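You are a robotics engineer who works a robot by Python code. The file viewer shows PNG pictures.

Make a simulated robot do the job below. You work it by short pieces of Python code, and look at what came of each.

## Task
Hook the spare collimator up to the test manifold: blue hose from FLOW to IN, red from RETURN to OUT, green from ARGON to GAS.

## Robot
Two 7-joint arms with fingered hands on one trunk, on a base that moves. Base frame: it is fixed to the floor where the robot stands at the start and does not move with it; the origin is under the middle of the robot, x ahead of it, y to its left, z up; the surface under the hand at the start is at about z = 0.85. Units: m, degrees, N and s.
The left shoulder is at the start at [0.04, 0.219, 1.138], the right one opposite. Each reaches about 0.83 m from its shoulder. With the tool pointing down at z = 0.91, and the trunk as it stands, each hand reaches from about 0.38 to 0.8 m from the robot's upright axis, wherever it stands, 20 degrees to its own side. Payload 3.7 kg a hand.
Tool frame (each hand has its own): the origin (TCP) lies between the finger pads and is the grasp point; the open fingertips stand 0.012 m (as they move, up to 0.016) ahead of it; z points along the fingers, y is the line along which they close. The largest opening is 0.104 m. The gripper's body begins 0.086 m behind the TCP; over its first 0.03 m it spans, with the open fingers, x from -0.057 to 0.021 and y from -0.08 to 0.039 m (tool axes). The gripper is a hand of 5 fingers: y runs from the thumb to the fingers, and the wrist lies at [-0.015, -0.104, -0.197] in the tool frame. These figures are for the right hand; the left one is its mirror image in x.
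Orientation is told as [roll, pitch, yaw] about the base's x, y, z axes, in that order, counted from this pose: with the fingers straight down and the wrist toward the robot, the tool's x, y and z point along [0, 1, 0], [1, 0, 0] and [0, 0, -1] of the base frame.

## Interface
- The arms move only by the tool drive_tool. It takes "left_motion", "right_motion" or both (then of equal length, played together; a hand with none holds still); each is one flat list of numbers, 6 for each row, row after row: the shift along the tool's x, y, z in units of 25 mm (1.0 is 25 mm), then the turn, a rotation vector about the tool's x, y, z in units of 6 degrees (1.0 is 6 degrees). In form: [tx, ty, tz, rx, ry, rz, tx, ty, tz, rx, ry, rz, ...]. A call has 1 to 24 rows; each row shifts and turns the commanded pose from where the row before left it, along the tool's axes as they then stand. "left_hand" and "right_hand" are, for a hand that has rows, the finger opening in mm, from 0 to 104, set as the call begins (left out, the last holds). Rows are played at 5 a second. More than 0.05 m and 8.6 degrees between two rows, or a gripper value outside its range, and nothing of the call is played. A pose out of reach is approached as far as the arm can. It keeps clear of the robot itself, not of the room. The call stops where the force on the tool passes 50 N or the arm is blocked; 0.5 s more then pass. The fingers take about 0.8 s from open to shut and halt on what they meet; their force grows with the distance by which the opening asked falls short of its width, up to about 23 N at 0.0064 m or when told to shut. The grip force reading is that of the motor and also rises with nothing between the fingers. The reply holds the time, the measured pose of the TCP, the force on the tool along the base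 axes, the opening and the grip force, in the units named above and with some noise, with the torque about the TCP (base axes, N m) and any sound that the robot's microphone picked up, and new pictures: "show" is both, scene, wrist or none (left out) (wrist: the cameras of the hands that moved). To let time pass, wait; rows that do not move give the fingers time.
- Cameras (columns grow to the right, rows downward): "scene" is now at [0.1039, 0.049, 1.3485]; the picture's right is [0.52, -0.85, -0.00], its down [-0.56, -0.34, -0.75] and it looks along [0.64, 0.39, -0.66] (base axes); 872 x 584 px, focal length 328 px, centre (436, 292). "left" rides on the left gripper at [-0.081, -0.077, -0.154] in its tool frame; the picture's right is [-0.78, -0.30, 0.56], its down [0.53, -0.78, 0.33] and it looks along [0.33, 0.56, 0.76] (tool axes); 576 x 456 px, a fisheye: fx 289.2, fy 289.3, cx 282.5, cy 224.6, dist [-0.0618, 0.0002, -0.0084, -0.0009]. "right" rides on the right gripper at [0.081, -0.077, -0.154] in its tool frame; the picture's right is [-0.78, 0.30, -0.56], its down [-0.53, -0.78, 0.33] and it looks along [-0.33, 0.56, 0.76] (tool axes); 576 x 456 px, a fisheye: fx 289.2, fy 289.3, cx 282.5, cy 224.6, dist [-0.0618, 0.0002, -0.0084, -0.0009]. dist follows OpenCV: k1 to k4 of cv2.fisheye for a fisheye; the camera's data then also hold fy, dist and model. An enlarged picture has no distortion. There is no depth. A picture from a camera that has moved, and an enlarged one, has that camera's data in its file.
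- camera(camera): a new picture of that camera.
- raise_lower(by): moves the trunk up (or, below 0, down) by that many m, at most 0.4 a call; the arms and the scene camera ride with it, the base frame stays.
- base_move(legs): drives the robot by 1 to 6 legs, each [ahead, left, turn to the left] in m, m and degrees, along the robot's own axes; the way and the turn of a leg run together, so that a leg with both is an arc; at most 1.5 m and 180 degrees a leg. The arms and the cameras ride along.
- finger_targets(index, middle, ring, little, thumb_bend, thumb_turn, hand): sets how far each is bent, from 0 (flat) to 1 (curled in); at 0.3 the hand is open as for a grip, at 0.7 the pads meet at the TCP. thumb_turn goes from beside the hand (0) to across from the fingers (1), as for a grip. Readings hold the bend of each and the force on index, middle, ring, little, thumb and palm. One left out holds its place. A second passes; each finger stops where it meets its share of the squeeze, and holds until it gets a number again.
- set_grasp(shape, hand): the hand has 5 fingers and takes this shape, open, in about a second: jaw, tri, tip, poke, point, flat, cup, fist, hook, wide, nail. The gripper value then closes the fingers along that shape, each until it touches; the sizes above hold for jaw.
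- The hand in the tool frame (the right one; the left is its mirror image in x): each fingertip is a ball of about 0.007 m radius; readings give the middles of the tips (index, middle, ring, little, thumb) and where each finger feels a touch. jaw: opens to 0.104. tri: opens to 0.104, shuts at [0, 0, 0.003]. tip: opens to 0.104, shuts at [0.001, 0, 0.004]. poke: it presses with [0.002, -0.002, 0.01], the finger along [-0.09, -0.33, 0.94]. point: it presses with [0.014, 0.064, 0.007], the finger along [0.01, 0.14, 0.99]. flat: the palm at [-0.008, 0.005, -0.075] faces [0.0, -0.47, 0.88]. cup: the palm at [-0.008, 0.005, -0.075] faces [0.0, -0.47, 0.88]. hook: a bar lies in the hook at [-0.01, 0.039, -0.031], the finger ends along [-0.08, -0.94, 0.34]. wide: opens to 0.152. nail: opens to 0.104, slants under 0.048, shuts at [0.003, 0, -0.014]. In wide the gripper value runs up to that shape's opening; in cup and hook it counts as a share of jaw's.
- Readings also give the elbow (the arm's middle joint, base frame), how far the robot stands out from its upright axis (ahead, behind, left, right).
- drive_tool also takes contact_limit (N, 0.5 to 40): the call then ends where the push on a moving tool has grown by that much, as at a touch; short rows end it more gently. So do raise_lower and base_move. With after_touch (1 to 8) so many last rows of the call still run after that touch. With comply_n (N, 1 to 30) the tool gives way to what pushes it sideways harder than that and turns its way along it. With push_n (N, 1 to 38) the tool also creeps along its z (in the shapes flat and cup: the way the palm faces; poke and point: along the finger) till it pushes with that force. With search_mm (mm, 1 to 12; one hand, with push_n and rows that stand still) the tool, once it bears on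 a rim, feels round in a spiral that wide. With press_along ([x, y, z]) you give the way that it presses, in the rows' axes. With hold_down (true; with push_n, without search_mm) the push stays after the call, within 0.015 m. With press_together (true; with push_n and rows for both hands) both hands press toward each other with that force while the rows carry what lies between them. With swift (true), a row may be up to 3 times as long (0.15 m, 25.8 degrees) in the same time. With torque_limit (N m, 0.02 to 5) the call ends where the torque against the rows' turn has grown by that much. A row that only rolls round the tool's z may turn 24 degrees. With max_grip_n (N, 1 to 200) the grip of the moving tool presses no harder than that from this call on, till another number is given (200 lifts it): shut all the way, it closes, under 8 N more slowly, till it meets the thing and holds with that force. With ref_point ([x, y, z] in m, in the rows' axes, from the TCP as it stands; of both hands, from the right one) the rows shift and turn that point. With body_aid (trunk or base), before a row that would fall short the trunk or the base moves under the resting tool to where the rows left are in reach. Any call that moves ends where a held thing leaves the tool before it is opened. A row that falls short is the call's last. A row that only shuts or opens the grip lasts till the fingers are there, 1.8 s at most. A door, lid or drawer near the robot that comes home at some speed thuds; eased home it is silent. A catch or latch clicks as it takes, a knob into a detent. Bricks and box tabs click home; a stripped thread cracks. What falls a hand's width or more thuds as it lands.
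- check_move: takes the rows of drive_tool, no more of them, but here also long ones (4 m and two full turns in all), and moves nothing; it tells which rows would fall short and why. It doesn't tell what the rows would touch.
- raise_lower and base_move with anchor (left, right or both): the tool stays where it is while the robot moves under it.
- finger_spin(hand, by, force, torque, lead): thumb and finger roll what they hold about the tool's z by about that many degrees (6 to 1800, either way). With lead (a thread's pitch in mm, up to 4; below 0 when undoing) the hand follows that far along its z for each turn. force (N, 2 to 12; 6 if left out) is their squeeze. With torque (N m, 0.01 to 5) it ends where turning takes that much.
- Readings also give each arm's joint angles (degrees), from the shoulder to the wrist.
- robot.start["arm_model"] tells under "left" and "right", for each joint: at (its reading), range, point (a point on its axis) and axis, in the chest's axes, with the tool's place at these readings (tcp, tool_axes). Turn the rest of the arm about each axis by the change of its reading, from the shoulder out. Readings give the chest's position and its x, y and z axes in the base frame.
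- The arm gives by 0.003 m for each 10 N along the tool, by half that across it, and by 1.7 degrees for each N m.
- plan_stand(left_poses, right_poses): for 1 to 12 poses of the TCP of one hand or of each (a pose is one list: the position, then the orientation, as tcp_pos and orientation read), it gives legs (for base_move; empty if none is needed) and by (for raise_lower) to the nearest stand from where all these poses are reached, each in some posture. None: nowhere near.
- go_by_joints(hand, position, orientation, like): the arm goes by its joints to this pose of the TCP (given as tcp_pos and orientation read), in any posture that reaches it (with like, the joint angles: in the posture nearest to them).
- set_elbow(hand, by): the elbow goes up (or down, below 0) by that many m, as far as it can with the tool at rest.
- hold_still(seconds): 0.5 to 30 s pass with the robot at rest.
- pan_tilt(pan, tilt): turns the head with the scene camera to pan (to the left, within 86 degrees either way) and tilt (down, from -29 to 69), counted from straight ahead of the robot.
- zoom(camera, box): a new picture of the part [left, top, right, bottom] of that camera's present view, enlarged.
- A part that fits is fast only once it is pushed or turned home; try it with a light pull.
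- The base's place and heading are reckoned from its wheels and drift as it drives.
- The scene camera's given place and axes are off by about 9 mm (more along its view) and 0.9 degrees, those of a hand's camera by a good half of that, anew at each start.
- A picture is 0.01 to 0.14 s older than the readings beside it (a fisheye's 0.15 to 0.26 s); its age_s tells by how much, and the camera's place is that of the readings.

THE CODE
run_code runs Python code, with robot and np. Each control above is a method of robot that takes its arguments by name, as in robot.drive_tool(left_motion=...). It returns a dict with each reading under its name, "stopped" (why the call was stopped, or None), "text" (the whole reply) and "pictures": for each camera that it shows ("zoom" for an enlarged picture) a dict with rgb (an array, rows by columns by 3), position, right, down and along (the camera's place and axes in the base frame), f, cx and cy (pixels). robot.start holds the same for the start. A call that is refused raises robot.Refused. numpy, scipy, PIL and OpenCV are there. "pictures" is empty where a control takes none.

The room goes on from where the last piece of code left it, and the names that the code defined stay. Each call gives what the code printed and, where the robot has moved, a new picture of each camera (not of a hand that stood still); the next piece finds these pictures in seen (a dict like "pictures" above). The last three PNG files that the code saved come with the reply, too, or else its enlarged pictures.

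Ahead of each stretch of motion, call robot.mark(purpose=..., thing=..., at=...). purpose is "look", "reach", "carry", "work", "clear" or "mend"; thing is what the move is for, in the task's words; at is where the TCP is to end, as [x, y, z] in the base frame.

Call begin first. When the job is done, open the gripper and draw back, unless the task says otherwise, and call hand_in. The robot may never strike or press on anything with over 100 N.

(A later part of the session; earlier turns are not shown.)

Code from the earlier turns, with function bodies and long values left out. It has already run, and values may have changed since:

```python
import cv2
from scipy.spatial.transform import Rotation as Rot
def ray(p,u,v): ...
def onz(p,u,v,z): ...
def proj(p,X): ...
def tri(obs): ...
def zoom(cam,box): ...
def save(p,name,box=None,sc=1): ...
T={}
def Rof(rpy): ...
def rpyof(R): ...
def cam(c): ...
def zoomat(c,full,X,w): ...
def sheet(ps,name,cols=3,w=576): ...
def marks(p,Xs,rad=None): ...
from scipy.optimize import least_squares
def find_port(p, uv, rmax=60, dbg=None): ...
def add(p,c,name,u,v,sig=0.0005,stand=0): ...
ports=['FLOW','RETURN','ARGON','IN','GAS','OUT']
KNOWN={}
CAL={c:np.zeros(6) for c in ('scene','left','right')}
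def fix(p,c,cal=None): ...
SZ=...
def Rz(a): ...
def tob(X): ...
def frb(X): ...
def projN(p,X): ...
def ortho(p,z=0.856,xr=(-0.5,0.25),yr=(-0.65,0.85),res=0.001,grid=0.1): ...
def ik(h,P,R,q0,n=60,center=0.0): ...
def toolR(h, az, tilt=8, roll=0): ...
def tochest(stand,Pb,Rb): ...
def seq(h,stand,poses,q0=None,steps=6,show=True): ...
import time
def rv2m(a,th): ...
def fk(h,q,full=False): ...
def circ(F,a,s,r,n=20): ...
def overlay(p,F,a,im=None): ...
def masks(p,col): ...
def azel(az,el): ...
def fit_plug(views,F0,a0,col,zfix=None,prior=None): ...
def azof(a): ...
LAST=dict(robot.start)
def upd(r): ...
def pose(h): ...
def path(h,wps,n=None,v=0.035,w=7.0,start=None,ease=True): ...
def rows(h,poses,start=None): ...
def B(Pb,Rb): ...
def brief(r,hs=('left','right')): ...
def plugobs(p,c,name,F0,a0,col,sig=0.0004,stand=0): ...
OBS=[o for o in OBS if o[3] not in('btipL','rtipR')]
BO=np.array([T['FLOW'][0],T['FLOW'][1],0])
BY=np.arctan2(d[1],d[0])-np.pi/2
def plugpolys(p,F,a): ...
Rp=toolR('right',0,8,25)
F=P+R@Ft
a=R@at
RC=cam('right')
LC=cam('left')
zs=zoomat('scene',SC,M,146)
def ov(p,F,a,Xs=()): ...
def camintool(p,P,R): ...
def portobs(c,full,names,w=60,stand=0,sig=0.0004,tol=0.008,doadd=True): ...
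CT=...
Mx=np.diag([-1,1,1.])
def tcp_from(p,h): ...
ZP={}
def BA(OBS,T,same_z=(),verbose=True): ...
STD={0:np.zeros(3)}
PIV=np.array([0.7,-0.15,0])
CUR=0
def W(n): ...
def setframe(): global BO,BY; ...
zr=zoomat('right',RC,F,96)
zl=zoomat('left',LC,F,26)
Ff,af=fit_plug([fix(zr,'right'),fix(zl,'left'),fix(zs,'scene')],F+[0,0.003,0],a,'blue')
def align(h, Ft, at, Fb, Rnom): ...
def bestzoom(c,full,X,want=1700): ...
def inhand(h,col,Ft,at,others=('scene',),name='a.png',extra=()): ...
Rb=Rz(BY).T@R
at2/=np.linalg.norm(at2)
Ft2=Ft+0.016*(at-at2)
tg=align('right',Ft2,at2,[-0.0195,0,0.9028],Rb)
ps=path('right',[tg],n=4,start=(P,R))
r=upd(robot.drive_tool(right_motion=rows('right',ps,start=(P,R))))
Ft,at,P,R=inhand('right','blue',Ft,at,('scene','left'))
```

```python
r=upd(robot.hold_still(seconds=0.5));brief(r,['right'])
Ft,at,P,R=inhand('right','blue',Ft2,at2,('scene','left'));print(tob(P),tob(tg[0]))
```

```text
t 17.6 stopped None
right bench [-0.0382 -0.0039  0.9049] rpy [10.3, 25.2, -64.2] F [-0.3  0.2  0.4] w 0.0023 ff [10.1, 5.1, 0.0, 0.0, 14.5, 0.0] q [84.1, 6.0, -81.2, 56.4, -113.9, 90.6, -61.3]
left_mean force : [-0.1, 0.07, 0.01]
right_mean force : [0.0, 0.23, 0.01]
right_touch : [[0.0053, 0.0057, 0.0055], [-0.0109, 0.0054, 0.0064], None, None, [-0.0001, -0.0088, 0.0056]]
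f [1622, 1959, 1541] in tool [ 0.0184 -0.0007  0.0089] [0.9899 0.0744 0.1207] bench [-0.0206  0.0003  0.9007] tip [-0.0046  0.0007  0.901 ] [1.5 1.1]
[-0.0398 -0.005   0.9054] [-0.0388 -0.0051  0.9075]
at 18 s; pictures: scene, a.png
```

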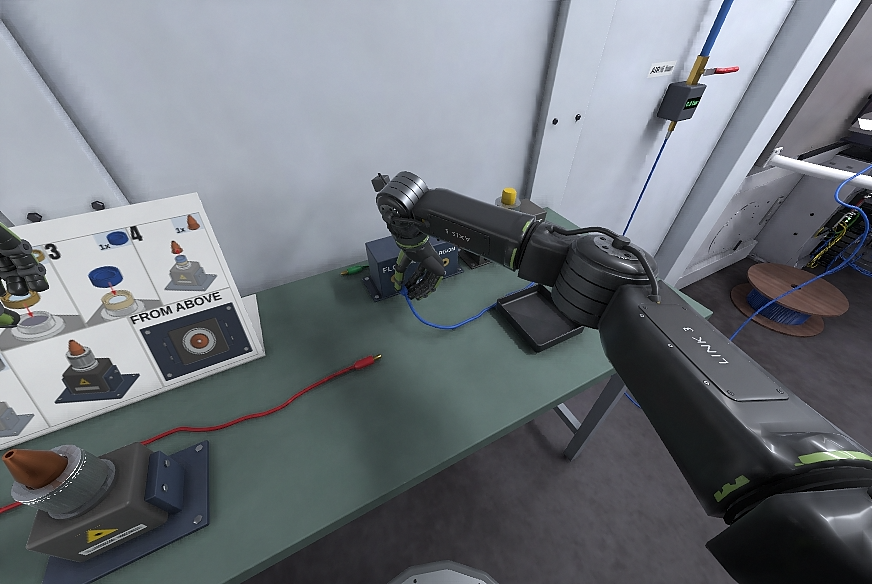

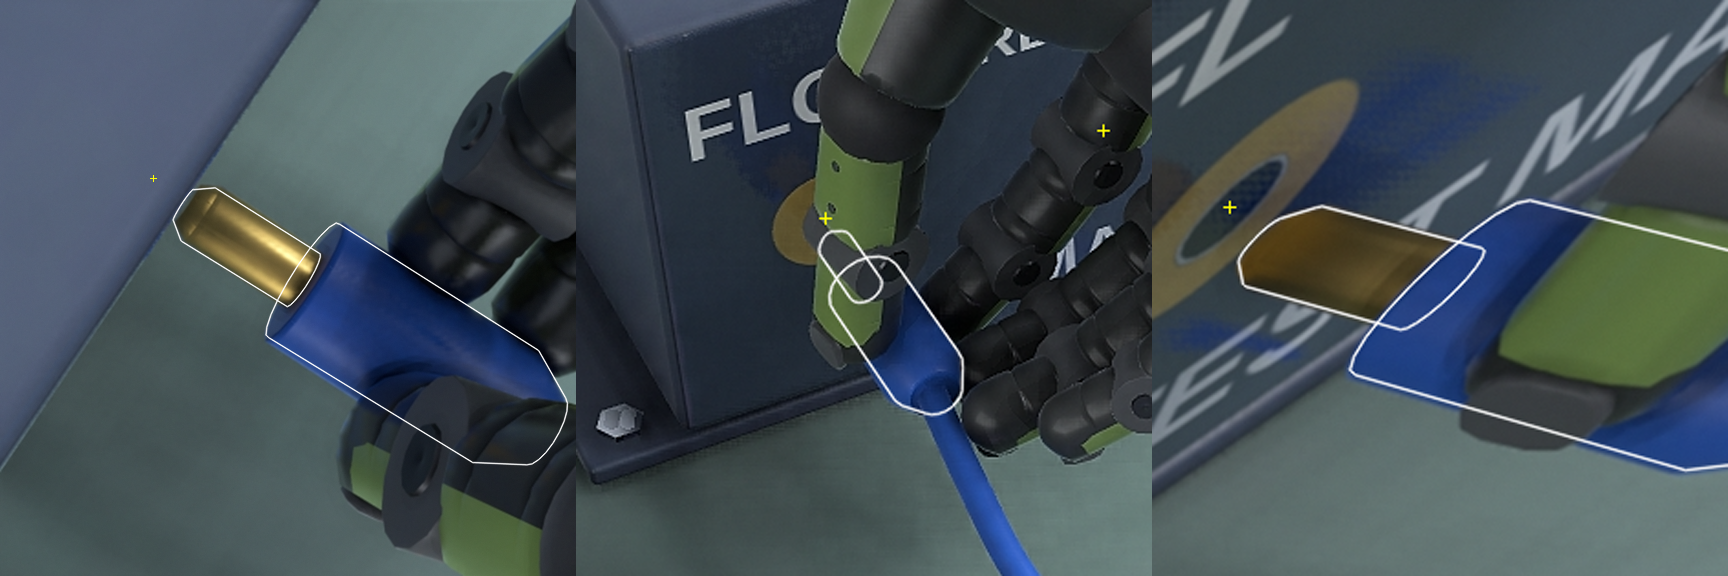

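```python
def nudge(h,ds):
    # rows that shift the tool by these steps in bench axes
    R=pose(h)[1];out=[]
    for d in ds: out+=list(R.T@Rz(BY)@np.array(d)/0.025)+[0,0,0]
    return [round(float(x),5) for x in out]
robot.mark(purpose='work',thing='blue hose into FLOW',at=list(P+Rz(BY)@[0.0206,0,0.002]))
r=upd(robot.drive_tool(right_motion=nudge('right',[[0.001,-0.0006,0.0018]]+[[0.003,0,0]]*7),contact_limit=6));brief(r,['right'])
r=upd(robot.hold_still(seconds=0.5));brief(r,['right'])
_=inhand('right','blue',Ft,at,('scene','left'));print(tob(_[2]))
```

```text
t 19.8 stopped stopped in row 8 (right hand): the force on the tool changed by as much as was asked; the commanded pose now lies on the row's line, as far along as the tool got
right bench [-0.023  -0.0059  0.9076] rpy [9.8, 25.2, -64.2] F [-1.3  0.6 -1.3] w 0.0023 ff [9.5, 5.0, 0.1, 0.1, 13.9, 0.0] q [85.1, 2.1, -81.3, 47.8, -113.5, 89.4, -65.9]
right_touch : [[0.0046, 0.0064, 0.0062], [-0.0108, 0.0053, 0.0062], None, None, [-0.0003, -0.0089, 0.0058]]
right joints allow a turn about the tool's z of : [20.0, -100.0]
stopped in row 8 (right hand) : the force on the tool changed by as much as was asked; the commanded pose now lies on the row's line, as far along as the tool got
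t 20.3 stopped None
right bench [-0.023  -0.0058  0.908 ] rpy [10.2, 24.9, -64.0] F [-1.8  0.2 -1.9] w 0.0024 ff [9.6, 5.0, 0.0, 0.1, 13.9, 0.0] q [85.1, 2.3, -81.4, 48.5, -113.8, 89.3, -65.3]
left_mean force : [-0.62, -0.18, 0.0]
right_mean force : [-1.57, -0.64, -1.12]
right_touch : [[0.0049, 0.0062, 0.0062], [-0.0104, 0.0053, 0.0053], None, None, [-0.0002, -0.0086, 0.0061]]
f [1618, 1959, 1598] in tool [ 0.0175 -0.0006  0.011 ] [0.9842 0.0822 0.1569] bench [-0.0058  0.0006  0.9027] tip [0.0102 0.0011 0.9024] [ 2.1 -1.1]
[-0.0244 -0.0055  0.9095]
at 20 s; pictures: scene, right, a.png
```

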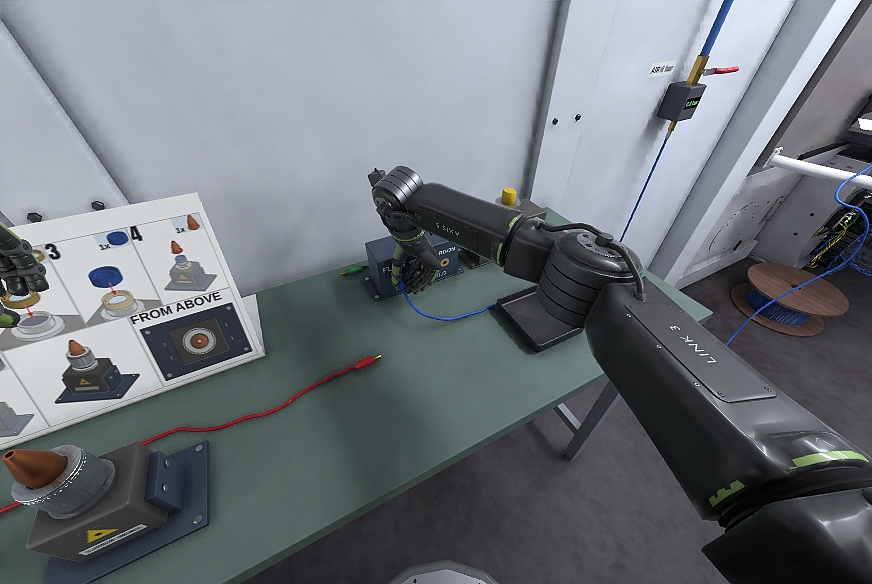

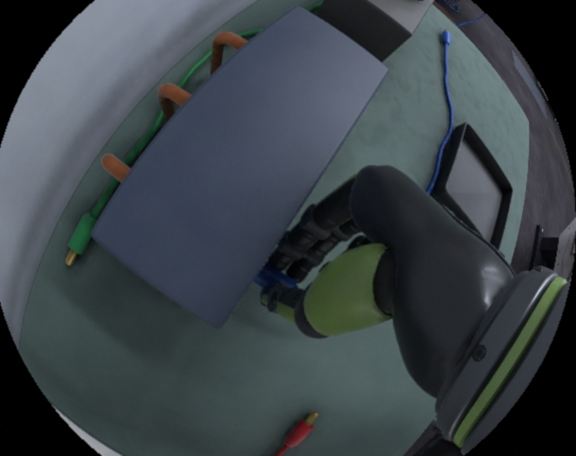

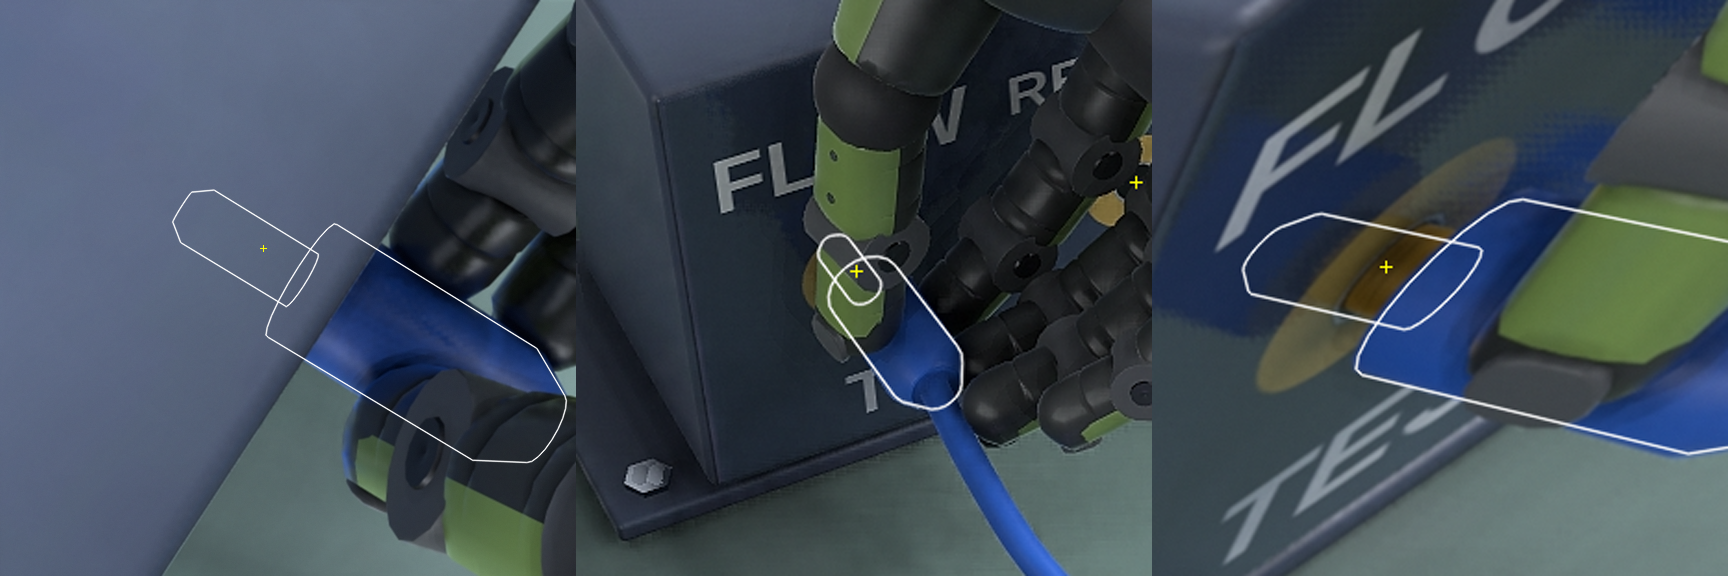

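```python
r=upd(robot.drive_tool(right_motion=nudge('right',[[0.001,0,-0.0015]]+[[0.002,0,0]]*5+[[0,0,0]]*2),contact_limit=20,max_grip_n=23));brief(r,['right']);print(r['text'][-400:])
_=inhand('right','blue',_[0],_[1],('scene','left'));print(tob(_[2]))
```

```text
t 22.0 stopped None
right bench [-0.0139 -0.0086  0.9084] rpy [9.9, 24.8, -64.2] F [-9.1 -1.7  4.9] w 0.0012 ff [5.9, 2.0, 0.6, 0.0, 7.0, 0.0] q [85.6, -0.8, -81.4, 41.5, -113.6, 88.0, -68.9]
left_mean force : [-0.29, -0.12, 0.19]
right_mean force : [-7.41, -4.7, 4.64]
right_touch : [[0.0046, 0.0039, 0.0071], [-0.0108, 0.0039, 0.0067], [-0.0237, 0.0001, 0.0079], None, [-0.0044, -0.0094, 0.0067]]
right joints allow a turn about the tool's z of : [10.0, -90.0]
 88.0, -68.9]
right_elbow: [0.3554, -0.1931, 1.1166]
right joints allow a turn about the tool's z of: [10.0, -90.0]
trunk travel left (down, up): [-0.377, 0.094]
robot x, y, heading: [0.0016, 0.0019, -0.1]
stands out: [0.677, 0.359, 0.598, 0.273]
chest position: [-0.0001, 0.0019, 1.1399]
chest axes: [[1.0, -0.0002, -0.0001], [0.0002, 1.0, -0.001], [0.0001, 0.001, 1.0]]
head pan, tilt: [-8.0, 42.0]
f [1618, 1959, 1687] in tool [ 0.0052 -0.0006  0.0104] [0.9015 0.38   0.2071] bench [-0.0085 -0.0032  0.9007] tip [ 0.0068 -0.0066  0.8974] [-12.7 -11.7]
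[-0.0148 -0.0084  0.9089]
at 22 s; pictures: scene, right, a.png
```

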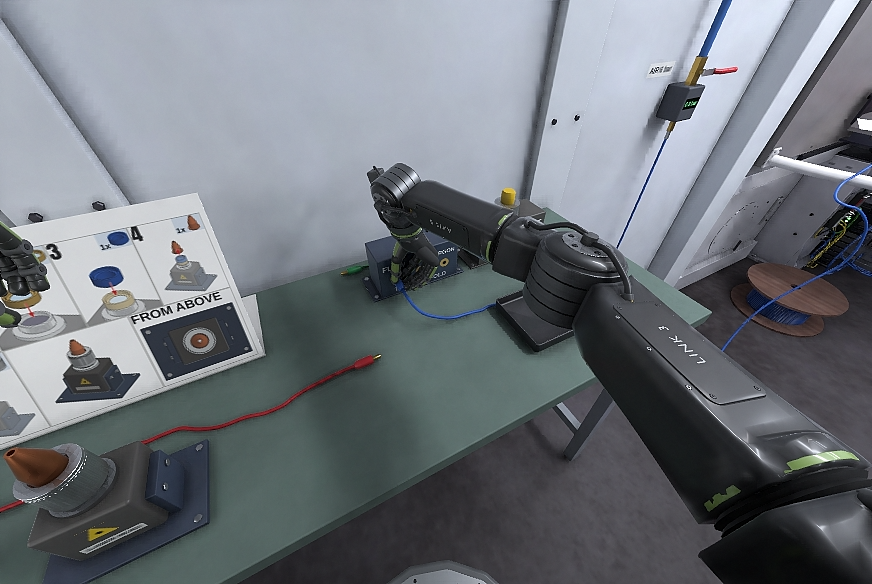

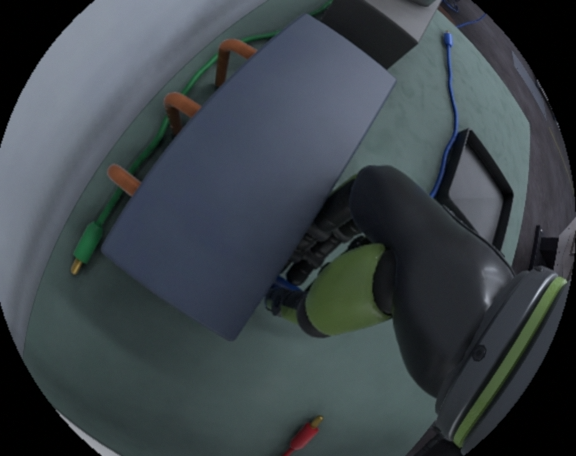

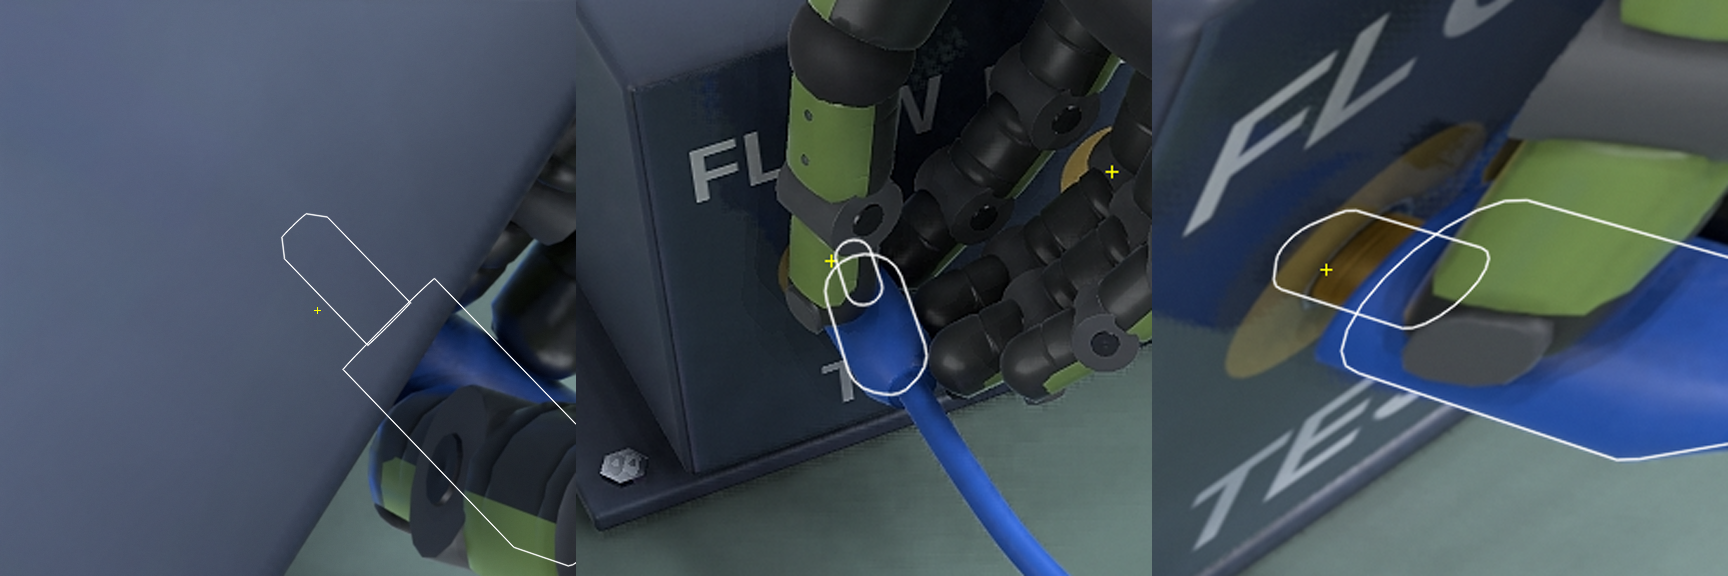

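```python
LC=cam('left');SC=cam('scene');RC=cam('right')
z1=bestzoom('left',LC,frb([-0.015,0,0.903]),1400);z2=zoomat('scene',fix(SC,'scene'),frb([-0.015,0,0.903]),60);z3=zoomat('right',RC,frb([-0.02,0,0.903]),70)
Fh=frb([-0.0058,0,0.9028]);ah=Rz(BY)@[1,0,0]
sheet([ov(z1,Fh,ah),ov(z3,Fh,ah),z2['rgb'][:,148:724]],'a.png',3);print(z2['f'])
print(LAST['right_fingertips'],LAST['right_bend'],LAST['right_gripper_force'],LAST['right_wrist_torque'])
```

```text
4766.6
[[0.004, 0.0065, 0.0034], [-0.0121, 0.0083, 0.0043], [-0.0286, 0.002, 0.0007], [-0.042, 0.0021, -0.0118], [-0.0035, -0.0142, 0.0047]] [0.69, 0.69, 0.71, 0.72, 0.69, 1.0] 5.2 [-0.01, 0.04, -0.01]
at 22 s; pictures: a.png
```

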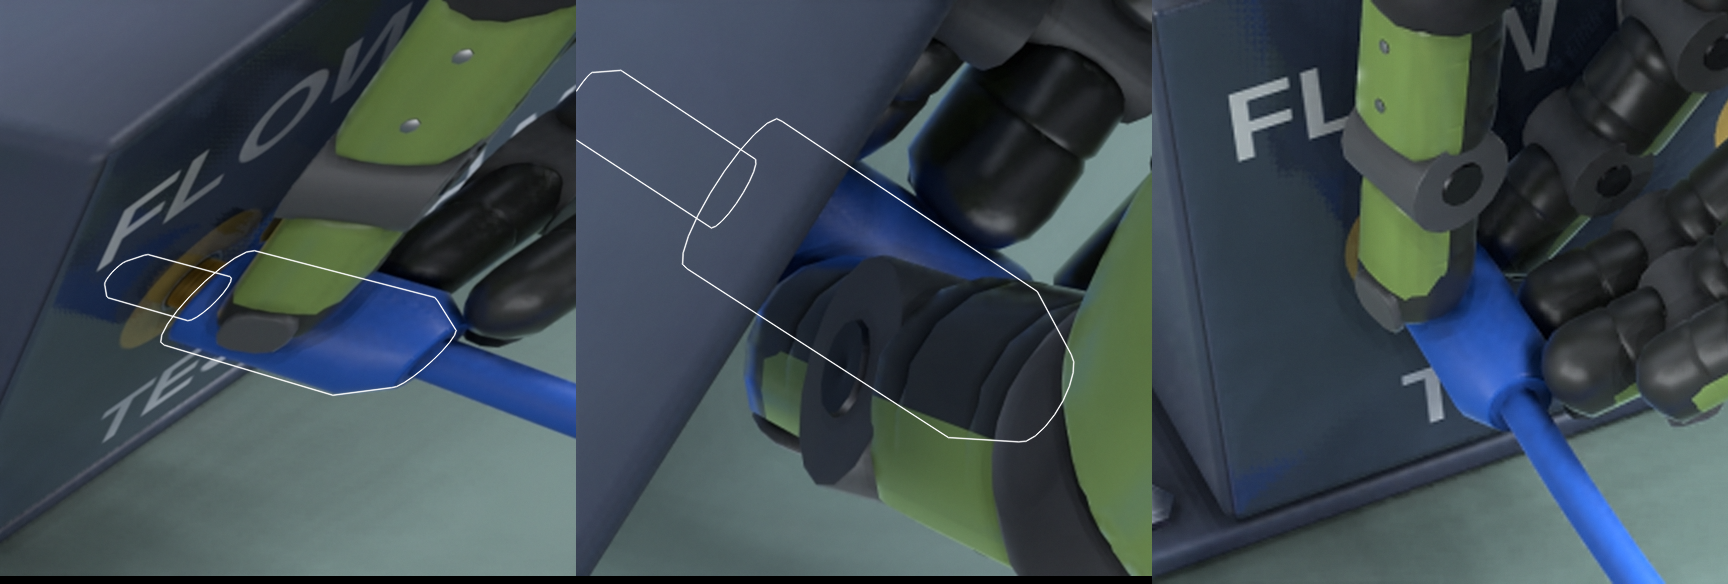

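```python
P,R=tcp_from(RC,'right')
th=np.radians(5);at_n=np.array([np.cos(th),0,np.sin(th)]);Ft_n=np.array([0,-0.001,0.0015])+0.0255*at_n
tg=align('right',Ft_n,at_n,[-0.0058,0,0.9028],toolR('right',3,5,25))
print(tob(tg[0]),tob(P))
# the commanded pose lies about 2.5 mm deeper than the loaded tool
Pc=P+Rz(BY)@[0.0025,0.002,-0.001]
ps=[(Pc+Rz(BY)@[-0.002,0,0],R),(Pc+Rz(BY)@[-0.003,0,0],R)]+path('right',[tg],n=4,start=(Pc+Rz(BY)@[-0.003,0,0],R))+[tg]*2
robot.mark(purpose='mend',thing='blue hose plug at FLOW, grip anew',at=list(tg[0]))
r=upd(robot.drive_tool(right_motion=rows('right',ps,start=(Pc,R)),right_hand=27));brief(r,['right'])
LC=cam('left');SC=cam('scene');RC=cam('right');P,R=tcp_from(RC,'right');print(tob(P),R.T@(Fh-P),R.T@ah,r['right_fingertips'])
z1=bestzoom('left',LC,frb([-0.015,0,0.903]),1400);z2=zoomat('scene',fix(SC,'scene'),frb([-0.015,0,0.903]),60);z3=zoomat('right',RC,frb([-0.02,0,0.903]),96)
sheet([ov(z1,Fh,ah),ov(z3,Fh,ah),ov(z2,Fh,ah)[:,148:724]],'a.png',3)
```

```text
[-0.0314 -0.0015  0.9037] [-0.0148 -0.0084  0.9089]
t 23.7 stopped None
right bench [-0.0299 -0.0013  0.9014] rpy [5.2, 25.1, -70.5] F [-0.4  1.2  0.9] w 0.0264 ff [0.0, 0.0, 0.0, 0.0, 0.0, 0.0] q [85.3, -1.5, -81.6, 42.0, -112.1, 92.8, -64.4]
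left_mean force : [-0.25, 0.04, 0.24]
right_mean force : [-0.17, -0.13, -0.09]
right joints allow a turn about the tool's z of : [10.0, -100.0]
[-0.0312 -0.0014  0.903 ] [ 0.0253 -0.001   0.003 ] [0.9962 0.0068 0.0873] [[0.0053, 0.0208, 0.0038], [-0.0109, 0.0214, 0.0042], [-0.0284, 0.0222, 0.0001], [-0.0432, 0.0224, -0.012], [0.0006, -0.0205, 0.0025]]
at 24 s; pictures: scene, right, a.png
```

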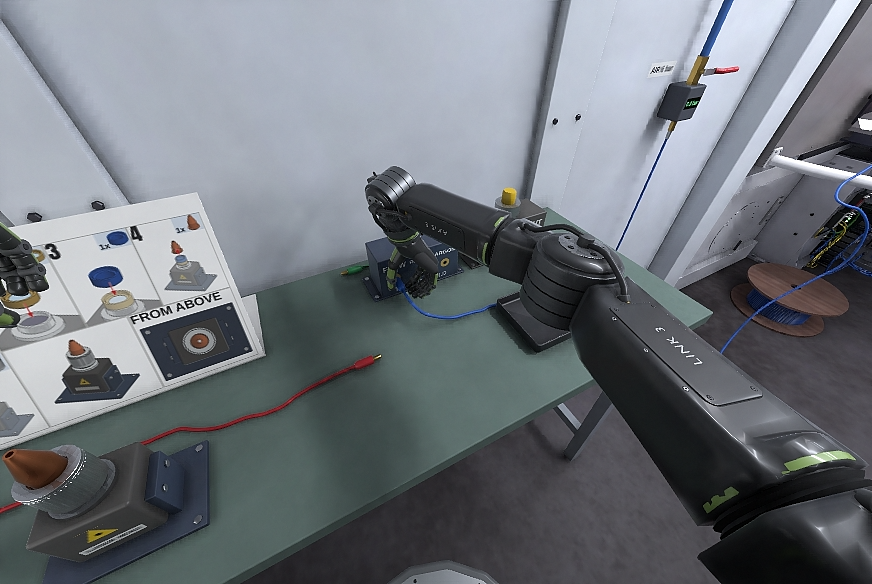

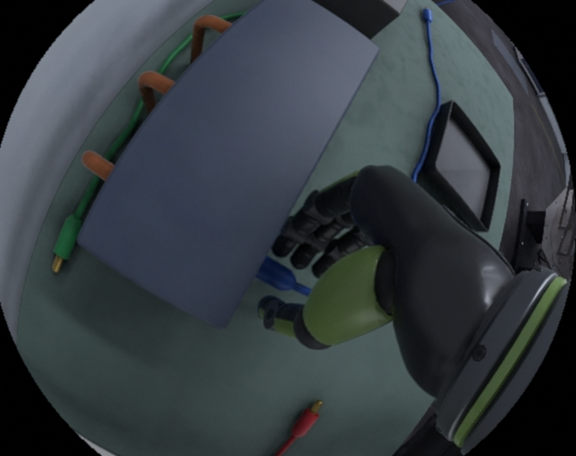

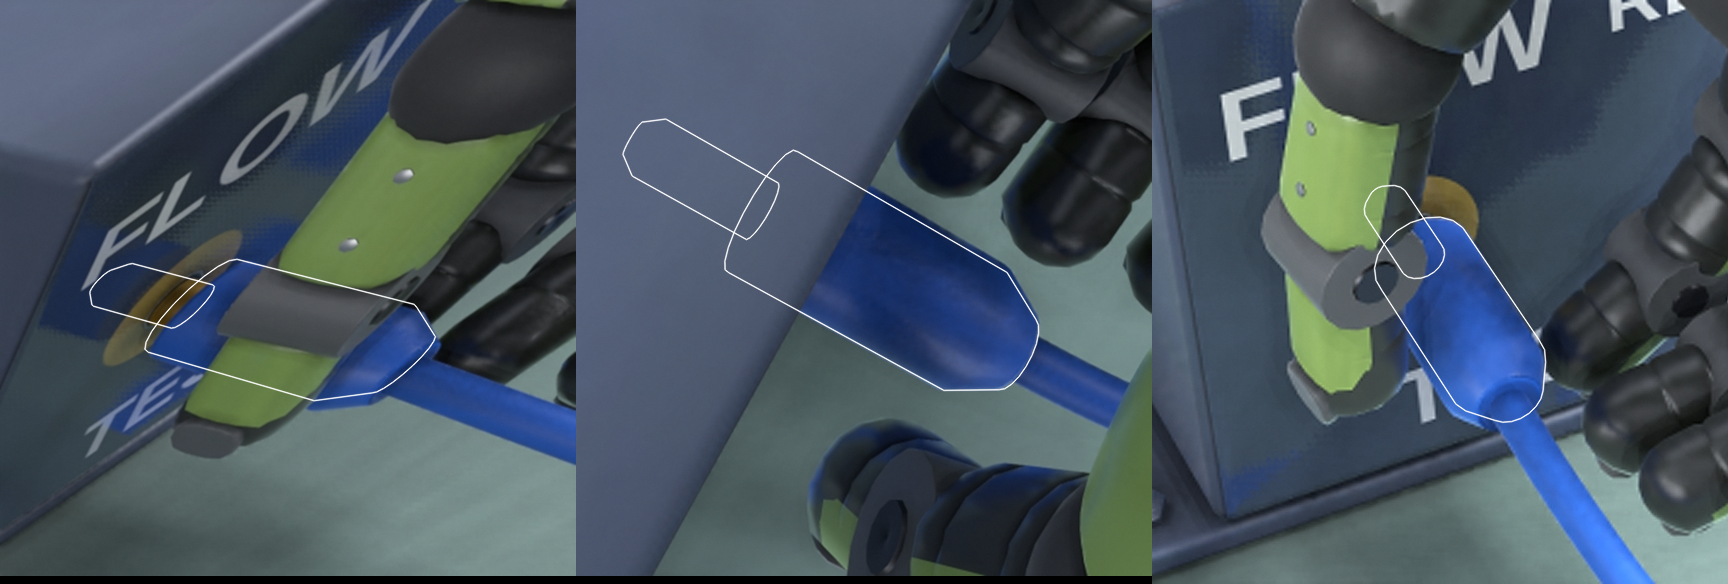

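```python
r=upd(robot.drive_tool(right_motion=[0]*6,right_hand=0,max_grip_n=200));brief(r,['right']);print(r['right_fingertips'])
robot.mark(purpose='work',thing='blue hose into FLOW',at=list(P+Rz(BY)@[0.006,0,0]))
r=upd(robot.drive_tool(right_motion=nudge('right',[[0.002,0.0004,0]]*6+[[0,0,0]]*2),contact_limit=25));brief(r,['right']);print(r['right_fingertips'])
LC=cam('left');SC=cam('scene');RC=cam('right');P,R=tcp_from(RC,'right');print(tob(P))
z1=bestzoom('left',LC,frb([-0.015,0,0.903]),1400);z2=zoomat('scene',fix(SC,'scene'),frb([-0.015,0,0.903]),60);z3=zoomat('right',RC,frb([-0.02,0,0.903]),96)
Fh=frb([0,0,0.9028])
sheet([ov(z1,Fh,ah),ov(z3,Fh,ah),ov(z2,Fh,ah)[:,148:724]],'a.png',3)
```

```text
t 25.0 stopped None
right bench [-0.0301 -0.0012  0.9015] rpy [5.4, 25.2, -70.4] F [-0.4 -0.4  0.7] w 0.0082 ff [8.8, 3.6, 0.0, 0.0, 13.8, 0.0] q [85.3, -1.5, -81.6, 42.1, -112.1, 92.8, -64.4]
left_mean force : [0.01, -0.09, -0.06]
right_mean force : [-0.26, -0.61, 0.1]
right_touch : [[0.0059, 0.0081, 0.0043], [-0.0098, 0.0052, 0.0041], None, None, [-0.0008, -0.0079, 0.0028]]
right joints allow a turn about the tool's z of : [10.0, -100.0]
[[0.0063, 0.012, 0.0038], [-0.0114, 0.0104, 0.0044], [-0.0283, 0.0065, 0.0014], [-0.042, 0.0079, -0.0116], [0.0005, -0.0126, 0.0027]]
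t 26.8 stopped None
right bench [-0.0251  0.0001  0.9022] rpy [4.3, 25.0, -70.9] F [-20.1  -2.4   1.3] w 0.005 ff [14.9, 9.4, 0.1, 0.0, 22.4, 0.0] q [85.7, -5.2, -81.8, 34.4, -112.0, 92.1, -68.0]
left_mean force : [0.43, -0.32, -0.12]
right_mean force : [-17.18, -8.84, 1.78]
right_touch : [[0.0057, 0.0088, 0.0036], [-0.0099, 0.0064, 0.0044], None, None, [-0.0026, -0.0065, 0.0035]]
right joints allow a turn about the tool's z of : [0.0, -100.0]
[[0.0058, 0.0123, 0.0049], [-0.0118, 0.0096, 0.0038], [-0.0283, 0.0065, 0.0014], [-0.0424, 0.0066, -0.0118], [-0.0022, -0.012, 0.0024]]
[-0.0259 -0.0003  0.9027]
at 27 s; pictures: scene, right, a.png
```

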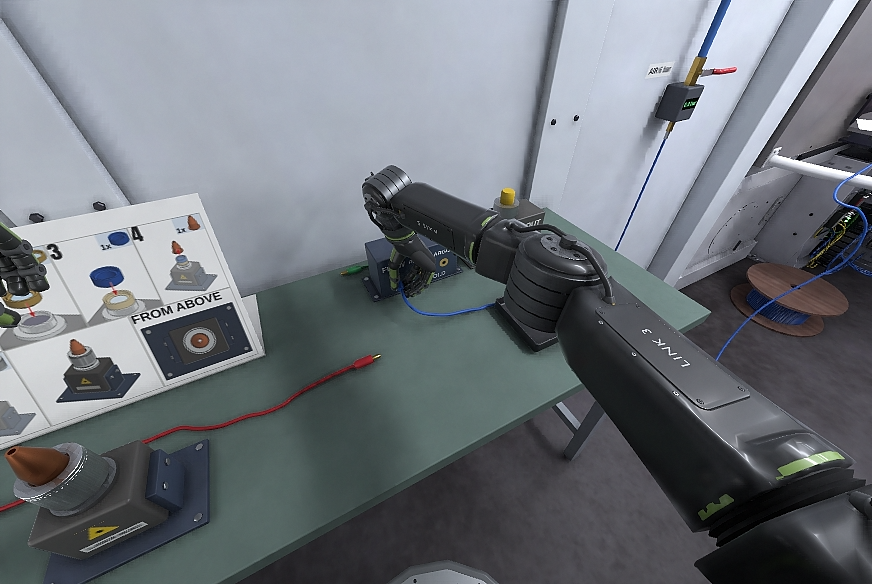

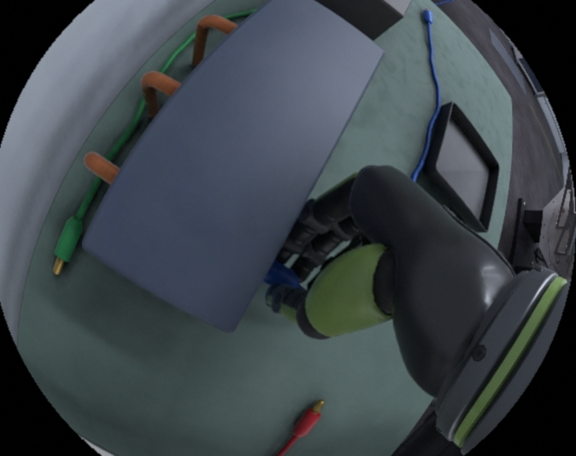

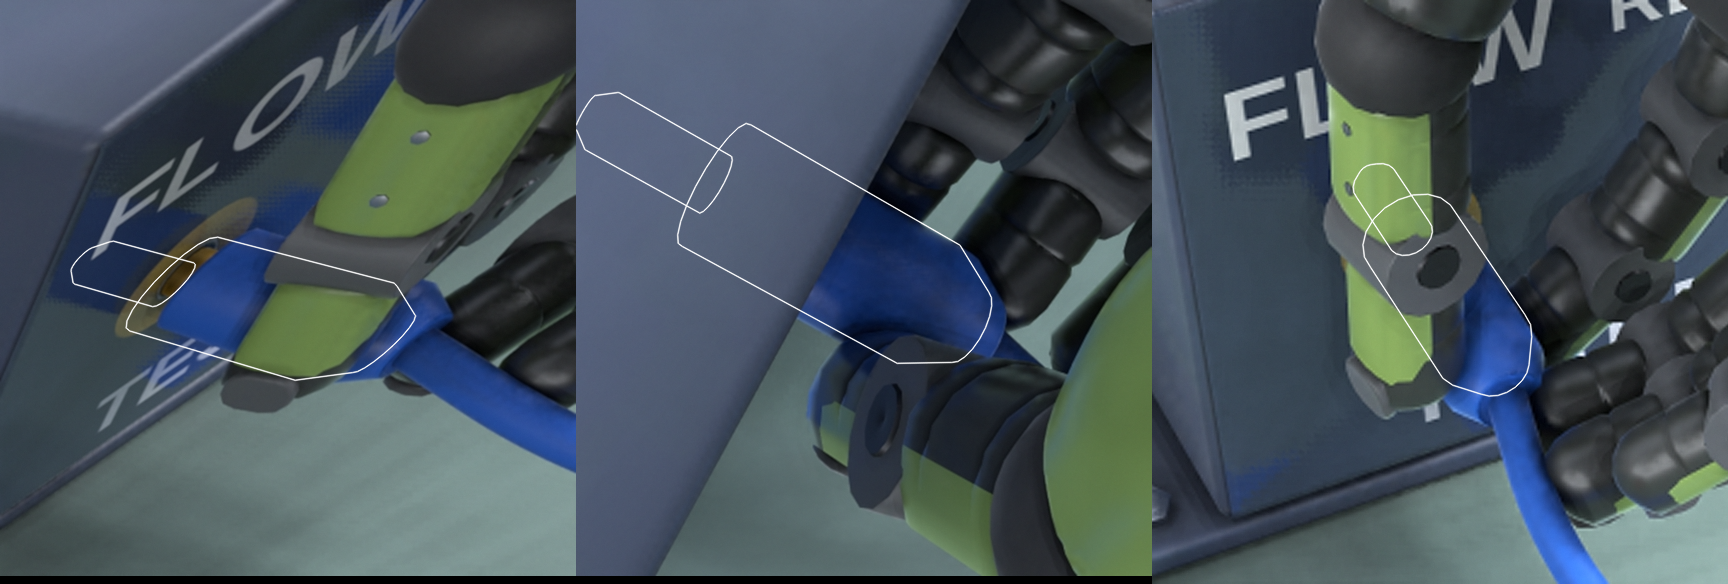

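```python
z1=zoomat('left',fix(LC,'left'),frb([-0.012,0,0.903]),14);print(z1['f'])
Ff,af=fit_plug([fix(z,z['cam']) for z in (z2,z3,bestzoom('left',LC,frb([-0.015,0,0.903]),1400))],frb([-0.0058,0,0.9028]),ah,'blue')
print(tob(Ff),azof(af),tob(Ff+0.016*af))
sheet([z1,ov(z1,Ff,af,[W('FLOW')]),ov(z3,Ff,af),ov(z2,Ff,af)[:,148:724]],'a.png',2)
print(r['text'])
```

```text
2148.8
[-0.0048 -0.0001  0.9044] (np.float64(-0.3432459013076494), np.float64(0.891762288072113)) [ 0.0112 -0.0002  0.9047]
time_s: 26.8
left_tcp_pos: [0.3972, 0.3786, 1.132]
left_orientation: [0.1, -0.1, 15.0]
left_wrist_force: [0.5, 0.6, -0.7]
left_mean force: [0.43, -0.32, -0.12]
left_wrist_torque: [0.02, -0.02, 0.03]
left_grip_width: 0.0363
left_gripper_force: 0.1
left_shape: jaw
left_bend: [0.56, 0.56, 0.56, 0.56, 0.56, 1.0]
left_finger forces: [0.0, 0.0, 0.0, 0.0, 0.0, 0.0]
left_fingertips: [[-0.0064, 0.025, 0.0041], [0.0106, 0.0249, 0.004], [0.0268, 0.0259, 0.0002], [0.0425, 0.0278, -0.0117], [-0.0006, -0.0259, 0.0029]]
left_joint angles: [85.9, 77.1, -44.1, 118.4, 78.2, -104.9, 48.0]
left_elbow: [0.1258, 0.5266, 1.1466]
right_tcp_pos: [0.6248, -0.0014, 0.9022]
right_orientation: [4.3, 25.0, -70.9]
right_wrist_force: [-18.2, -8.9, 1.3]
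right_mean force: [-17.18, -8.84, 1.78]
right_wrist_torque: [-0.04, 0.08, -0.07]
right_grip_width: 0.005
right_gripper_force: 23.0
right_shape: jaw
right_bend: [0.65, 0.67, 0.7, 0.71, 0.67, 1.0]
right_finger forces: [14.9, 9.4, 0.1, 0.0, 22.4, 0.0]
right_fingertips: [[0.0058, 0.0123, 0.0049], [-0.0118, 0.0096, 0.0038], [-0.0283, 0.0065, 0.0014], [-0.0424, 0.0066, -0.0118], [-0.0022, -0.012, 0.0024]]
right_touch: [[0.0057, 0.0088, 0.0036], [-0.0099, 0.0064, 0.0044], -, -, [-0.0026, -0.0065, 0.0035]]
right_joint angles: [85.7, -5.2, -81.8, 34.4, -112.0, 92.1, -68.0]
right_elbow: [0.3537, -0.1706, 1.1183]
right joints allow a turn about the tool's z of: [0.0, -100.0]
trunk travel left (down, up): [-0.377, 0.094]
robot x, y, heading: [0.0015, 0.0018, -0.1]
stands out: [0.664, 0.36, 0.598, 0.277]
chest position: [-0.0015, 0.0012, 1.1392]
chest axes: [[1.0, -0.0003, 0.0013], [0.0003, 1.0, -0.0004], [-0.0013, 0.0004, 1.0]]
head pan, tilt: [-8.0, 42.0]
at 27 s; pictures: a.png
```

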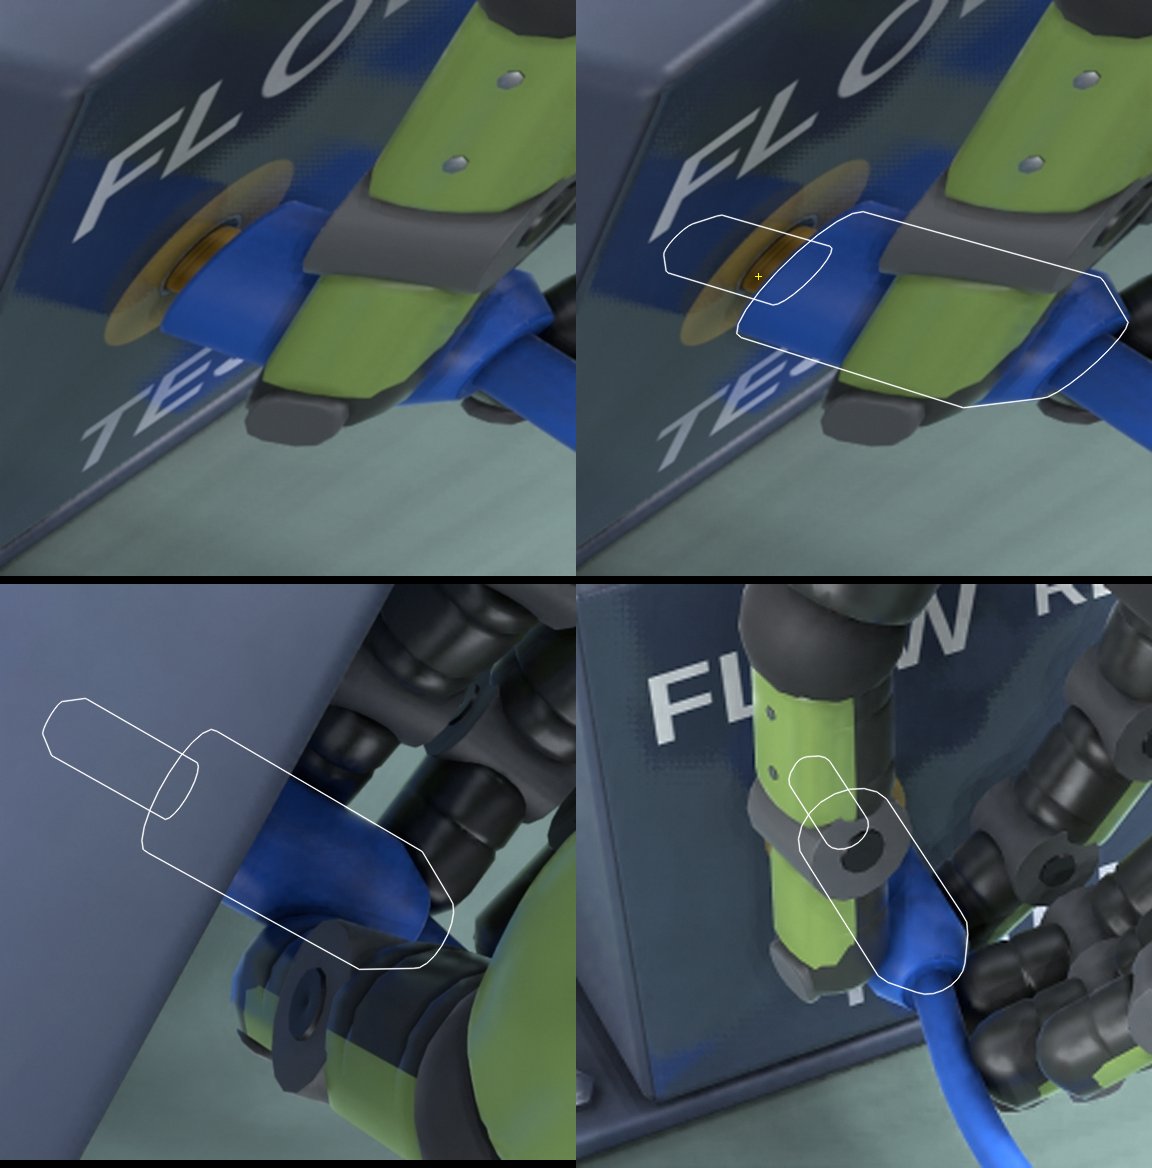

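```python
m=nudge('right',[[0.0015,0.0003,-0.0002]]*3+[[0,0,0]]*3)
print(robot.check_move(right_motion=m)['text'])
r=upd(robot.drive_tool(right_motion=m));brief(r,['right']);print(r['right_fingertips'])
LC=cam('left');SC=cam('scene');RC=cam('right');P,R=tcp_from(RC,'right');print(tob(P))
z1b=zoomat('left',fix(LC,'left'),frb([-0.012,0,0.903]),14);z2=zoomat('scene',fix(SC,'scene'),frb([-0.015,0,0.903]),60);z3=zoomat('right',RC,frb([-0.02,0,0.903]),96)
sheet([z1,z1b,ov(z3,Ff,af),ov(z2,Ff,af)[:,148:724]],'a.png',2)
```

```text
every row is in reach
right fingertips at the last pose, as now bent (base frame): [[0.644, -0.003, 0.891], [0.626, -0.006, 0.892], [0.61, -0.009, 0.894], [0.597, -0.018, 0.905], [0.629, 0.015, 0.903]]
t 28.3 stopped None
right bench [-0.0229 -0.0007  0.9014] rpy [4.4, 25.0, -71.0] F [-20.8  -5.9   3.7] w 0.005 ff [15.4, 9.9, 0.1, 0.0, 22.5, 0.0] q [86.1, -7.3, -81.8, 30.1, -112.0, 91.3, -69.9]
left_mean force : [0.11, 0.07, 0.08]
right_mean force : [-18.02, -11.28, 3.57]
right_touch : [[0.0052, 0.0083, 0.0042], [-0.0112, 0.006, 0.0037], None, None, [-0.0027, -0.0072, 0.0024]]
right joints allow a turn about the tool's z of : [0.0, -100.0]
heard : snap
[[0.0058, 0.0123, 0.0049], [-0.013, 0.0106, 0.0041], [-0.0287, 0.0077, 0.0009], [-0.0424, 0.0066, -0.0118], [-0.0032, -0.0114, 0.0015]]
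[-0.0223  0.      0.9033]
at 28 s; pictures: scene, right, a.png
```

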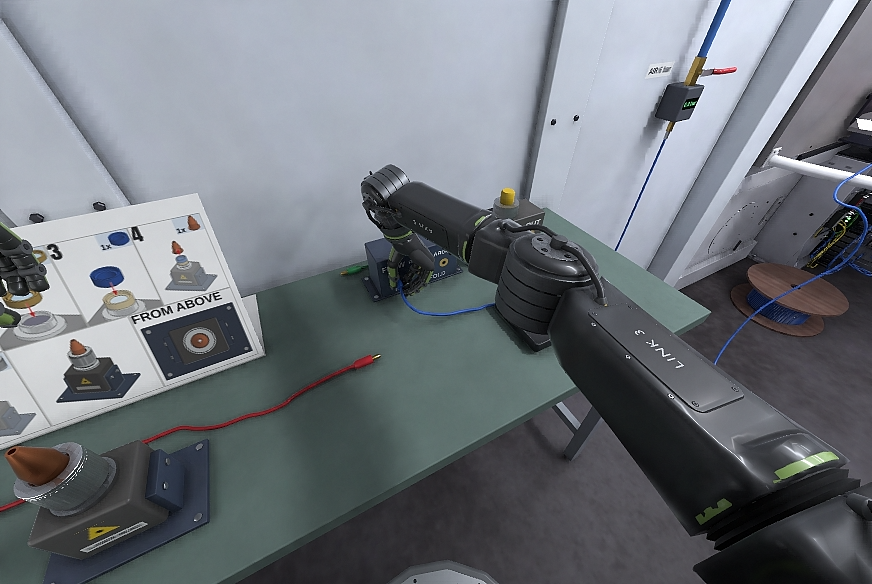

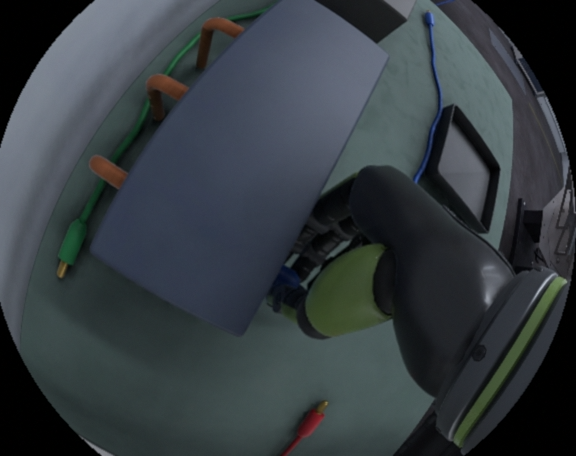

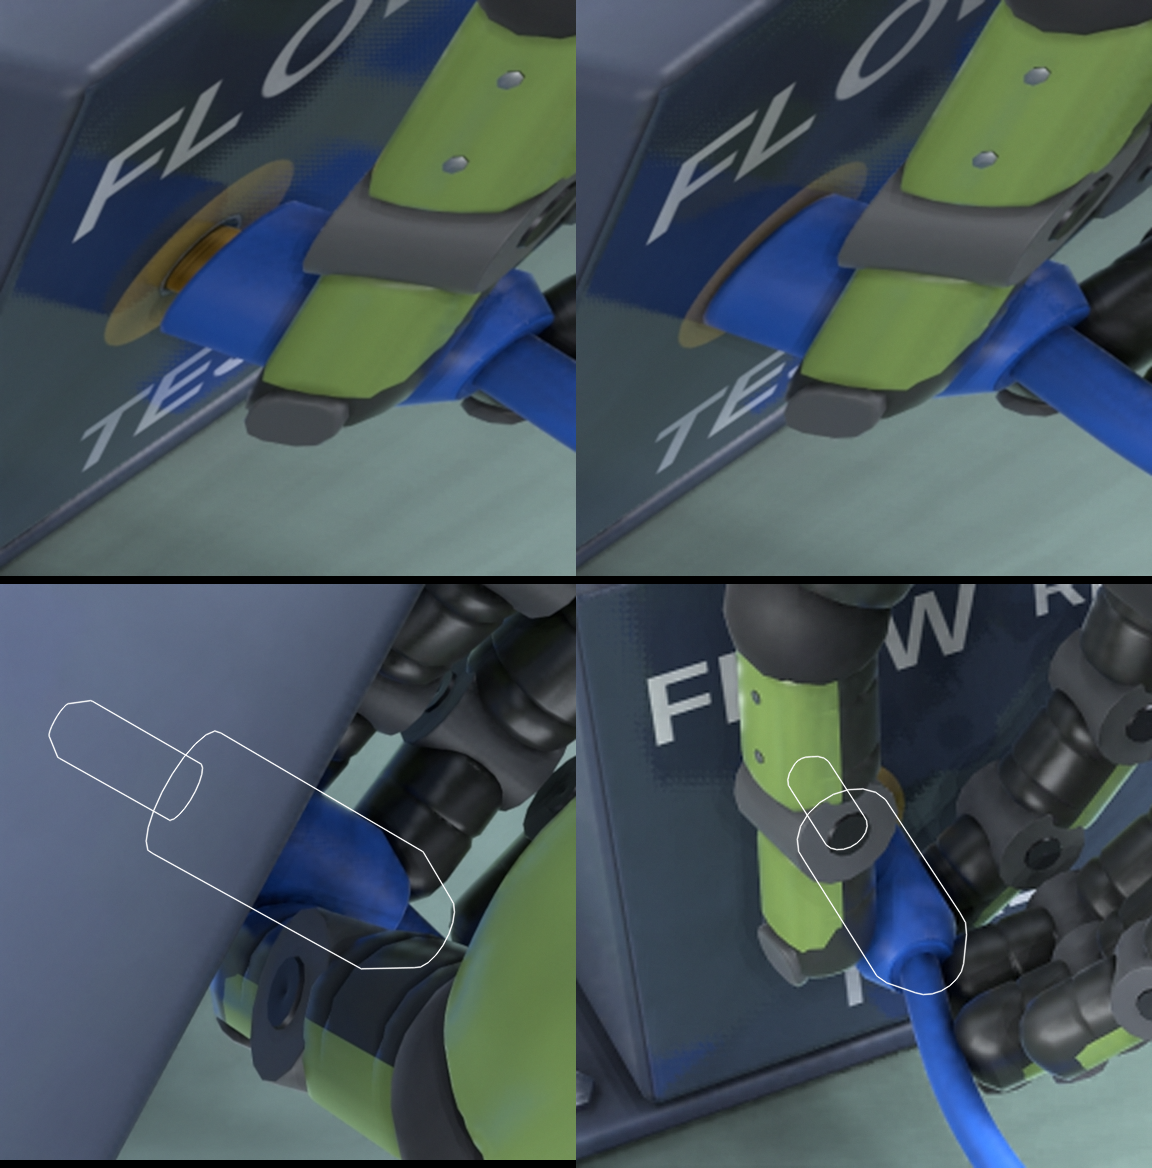

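```python
robot.mark(purpose='work',thing='blue hose in FLOW, light pull',at=list(P+Rz(BY)@[-0.004,0,0]))
r=upd(robot.drive_tool(right_motion=nudge('right',[[-0.003,-0.0009,0.0001]]*3+[[-0.001,0,0]]+[[0,0,0]]*3)));brief(r,['right'])
LC=cam('left');z1c=zoomat('left',fix(LC,'left'),frb([-0.012,0,0.903]),14);sheet([z1b,z1c],'a.png',2)
```

```text
t 29.8 stopped None
right bench [-0.0233 -0.0012  0.902 ] rpy [5.2, 25.2, -70.4] F [-2.4 -1.1  1.7] w 0.005 ff [13.9, 6.2, 0.1, 0.0, 22.6, 0.1] q [85.7, -3.7, -81.8, 37.3, -112.0, 91.9, -66.7]
left_mean force : [-0.14, 0.05, -0.1]
right_mean force : [-1.86, -1.73, 2.04]
right_touch : [[0.0074, 0.0086, 0.0046], [-0.0095, 0.0057, 0.0038], None, None, [-0.0015, -0.0067, 0.0029]]
right joints allow a turn about the tool's z of : [10.0, -100.0]
at 30 s; pictures: scene, a.png
```

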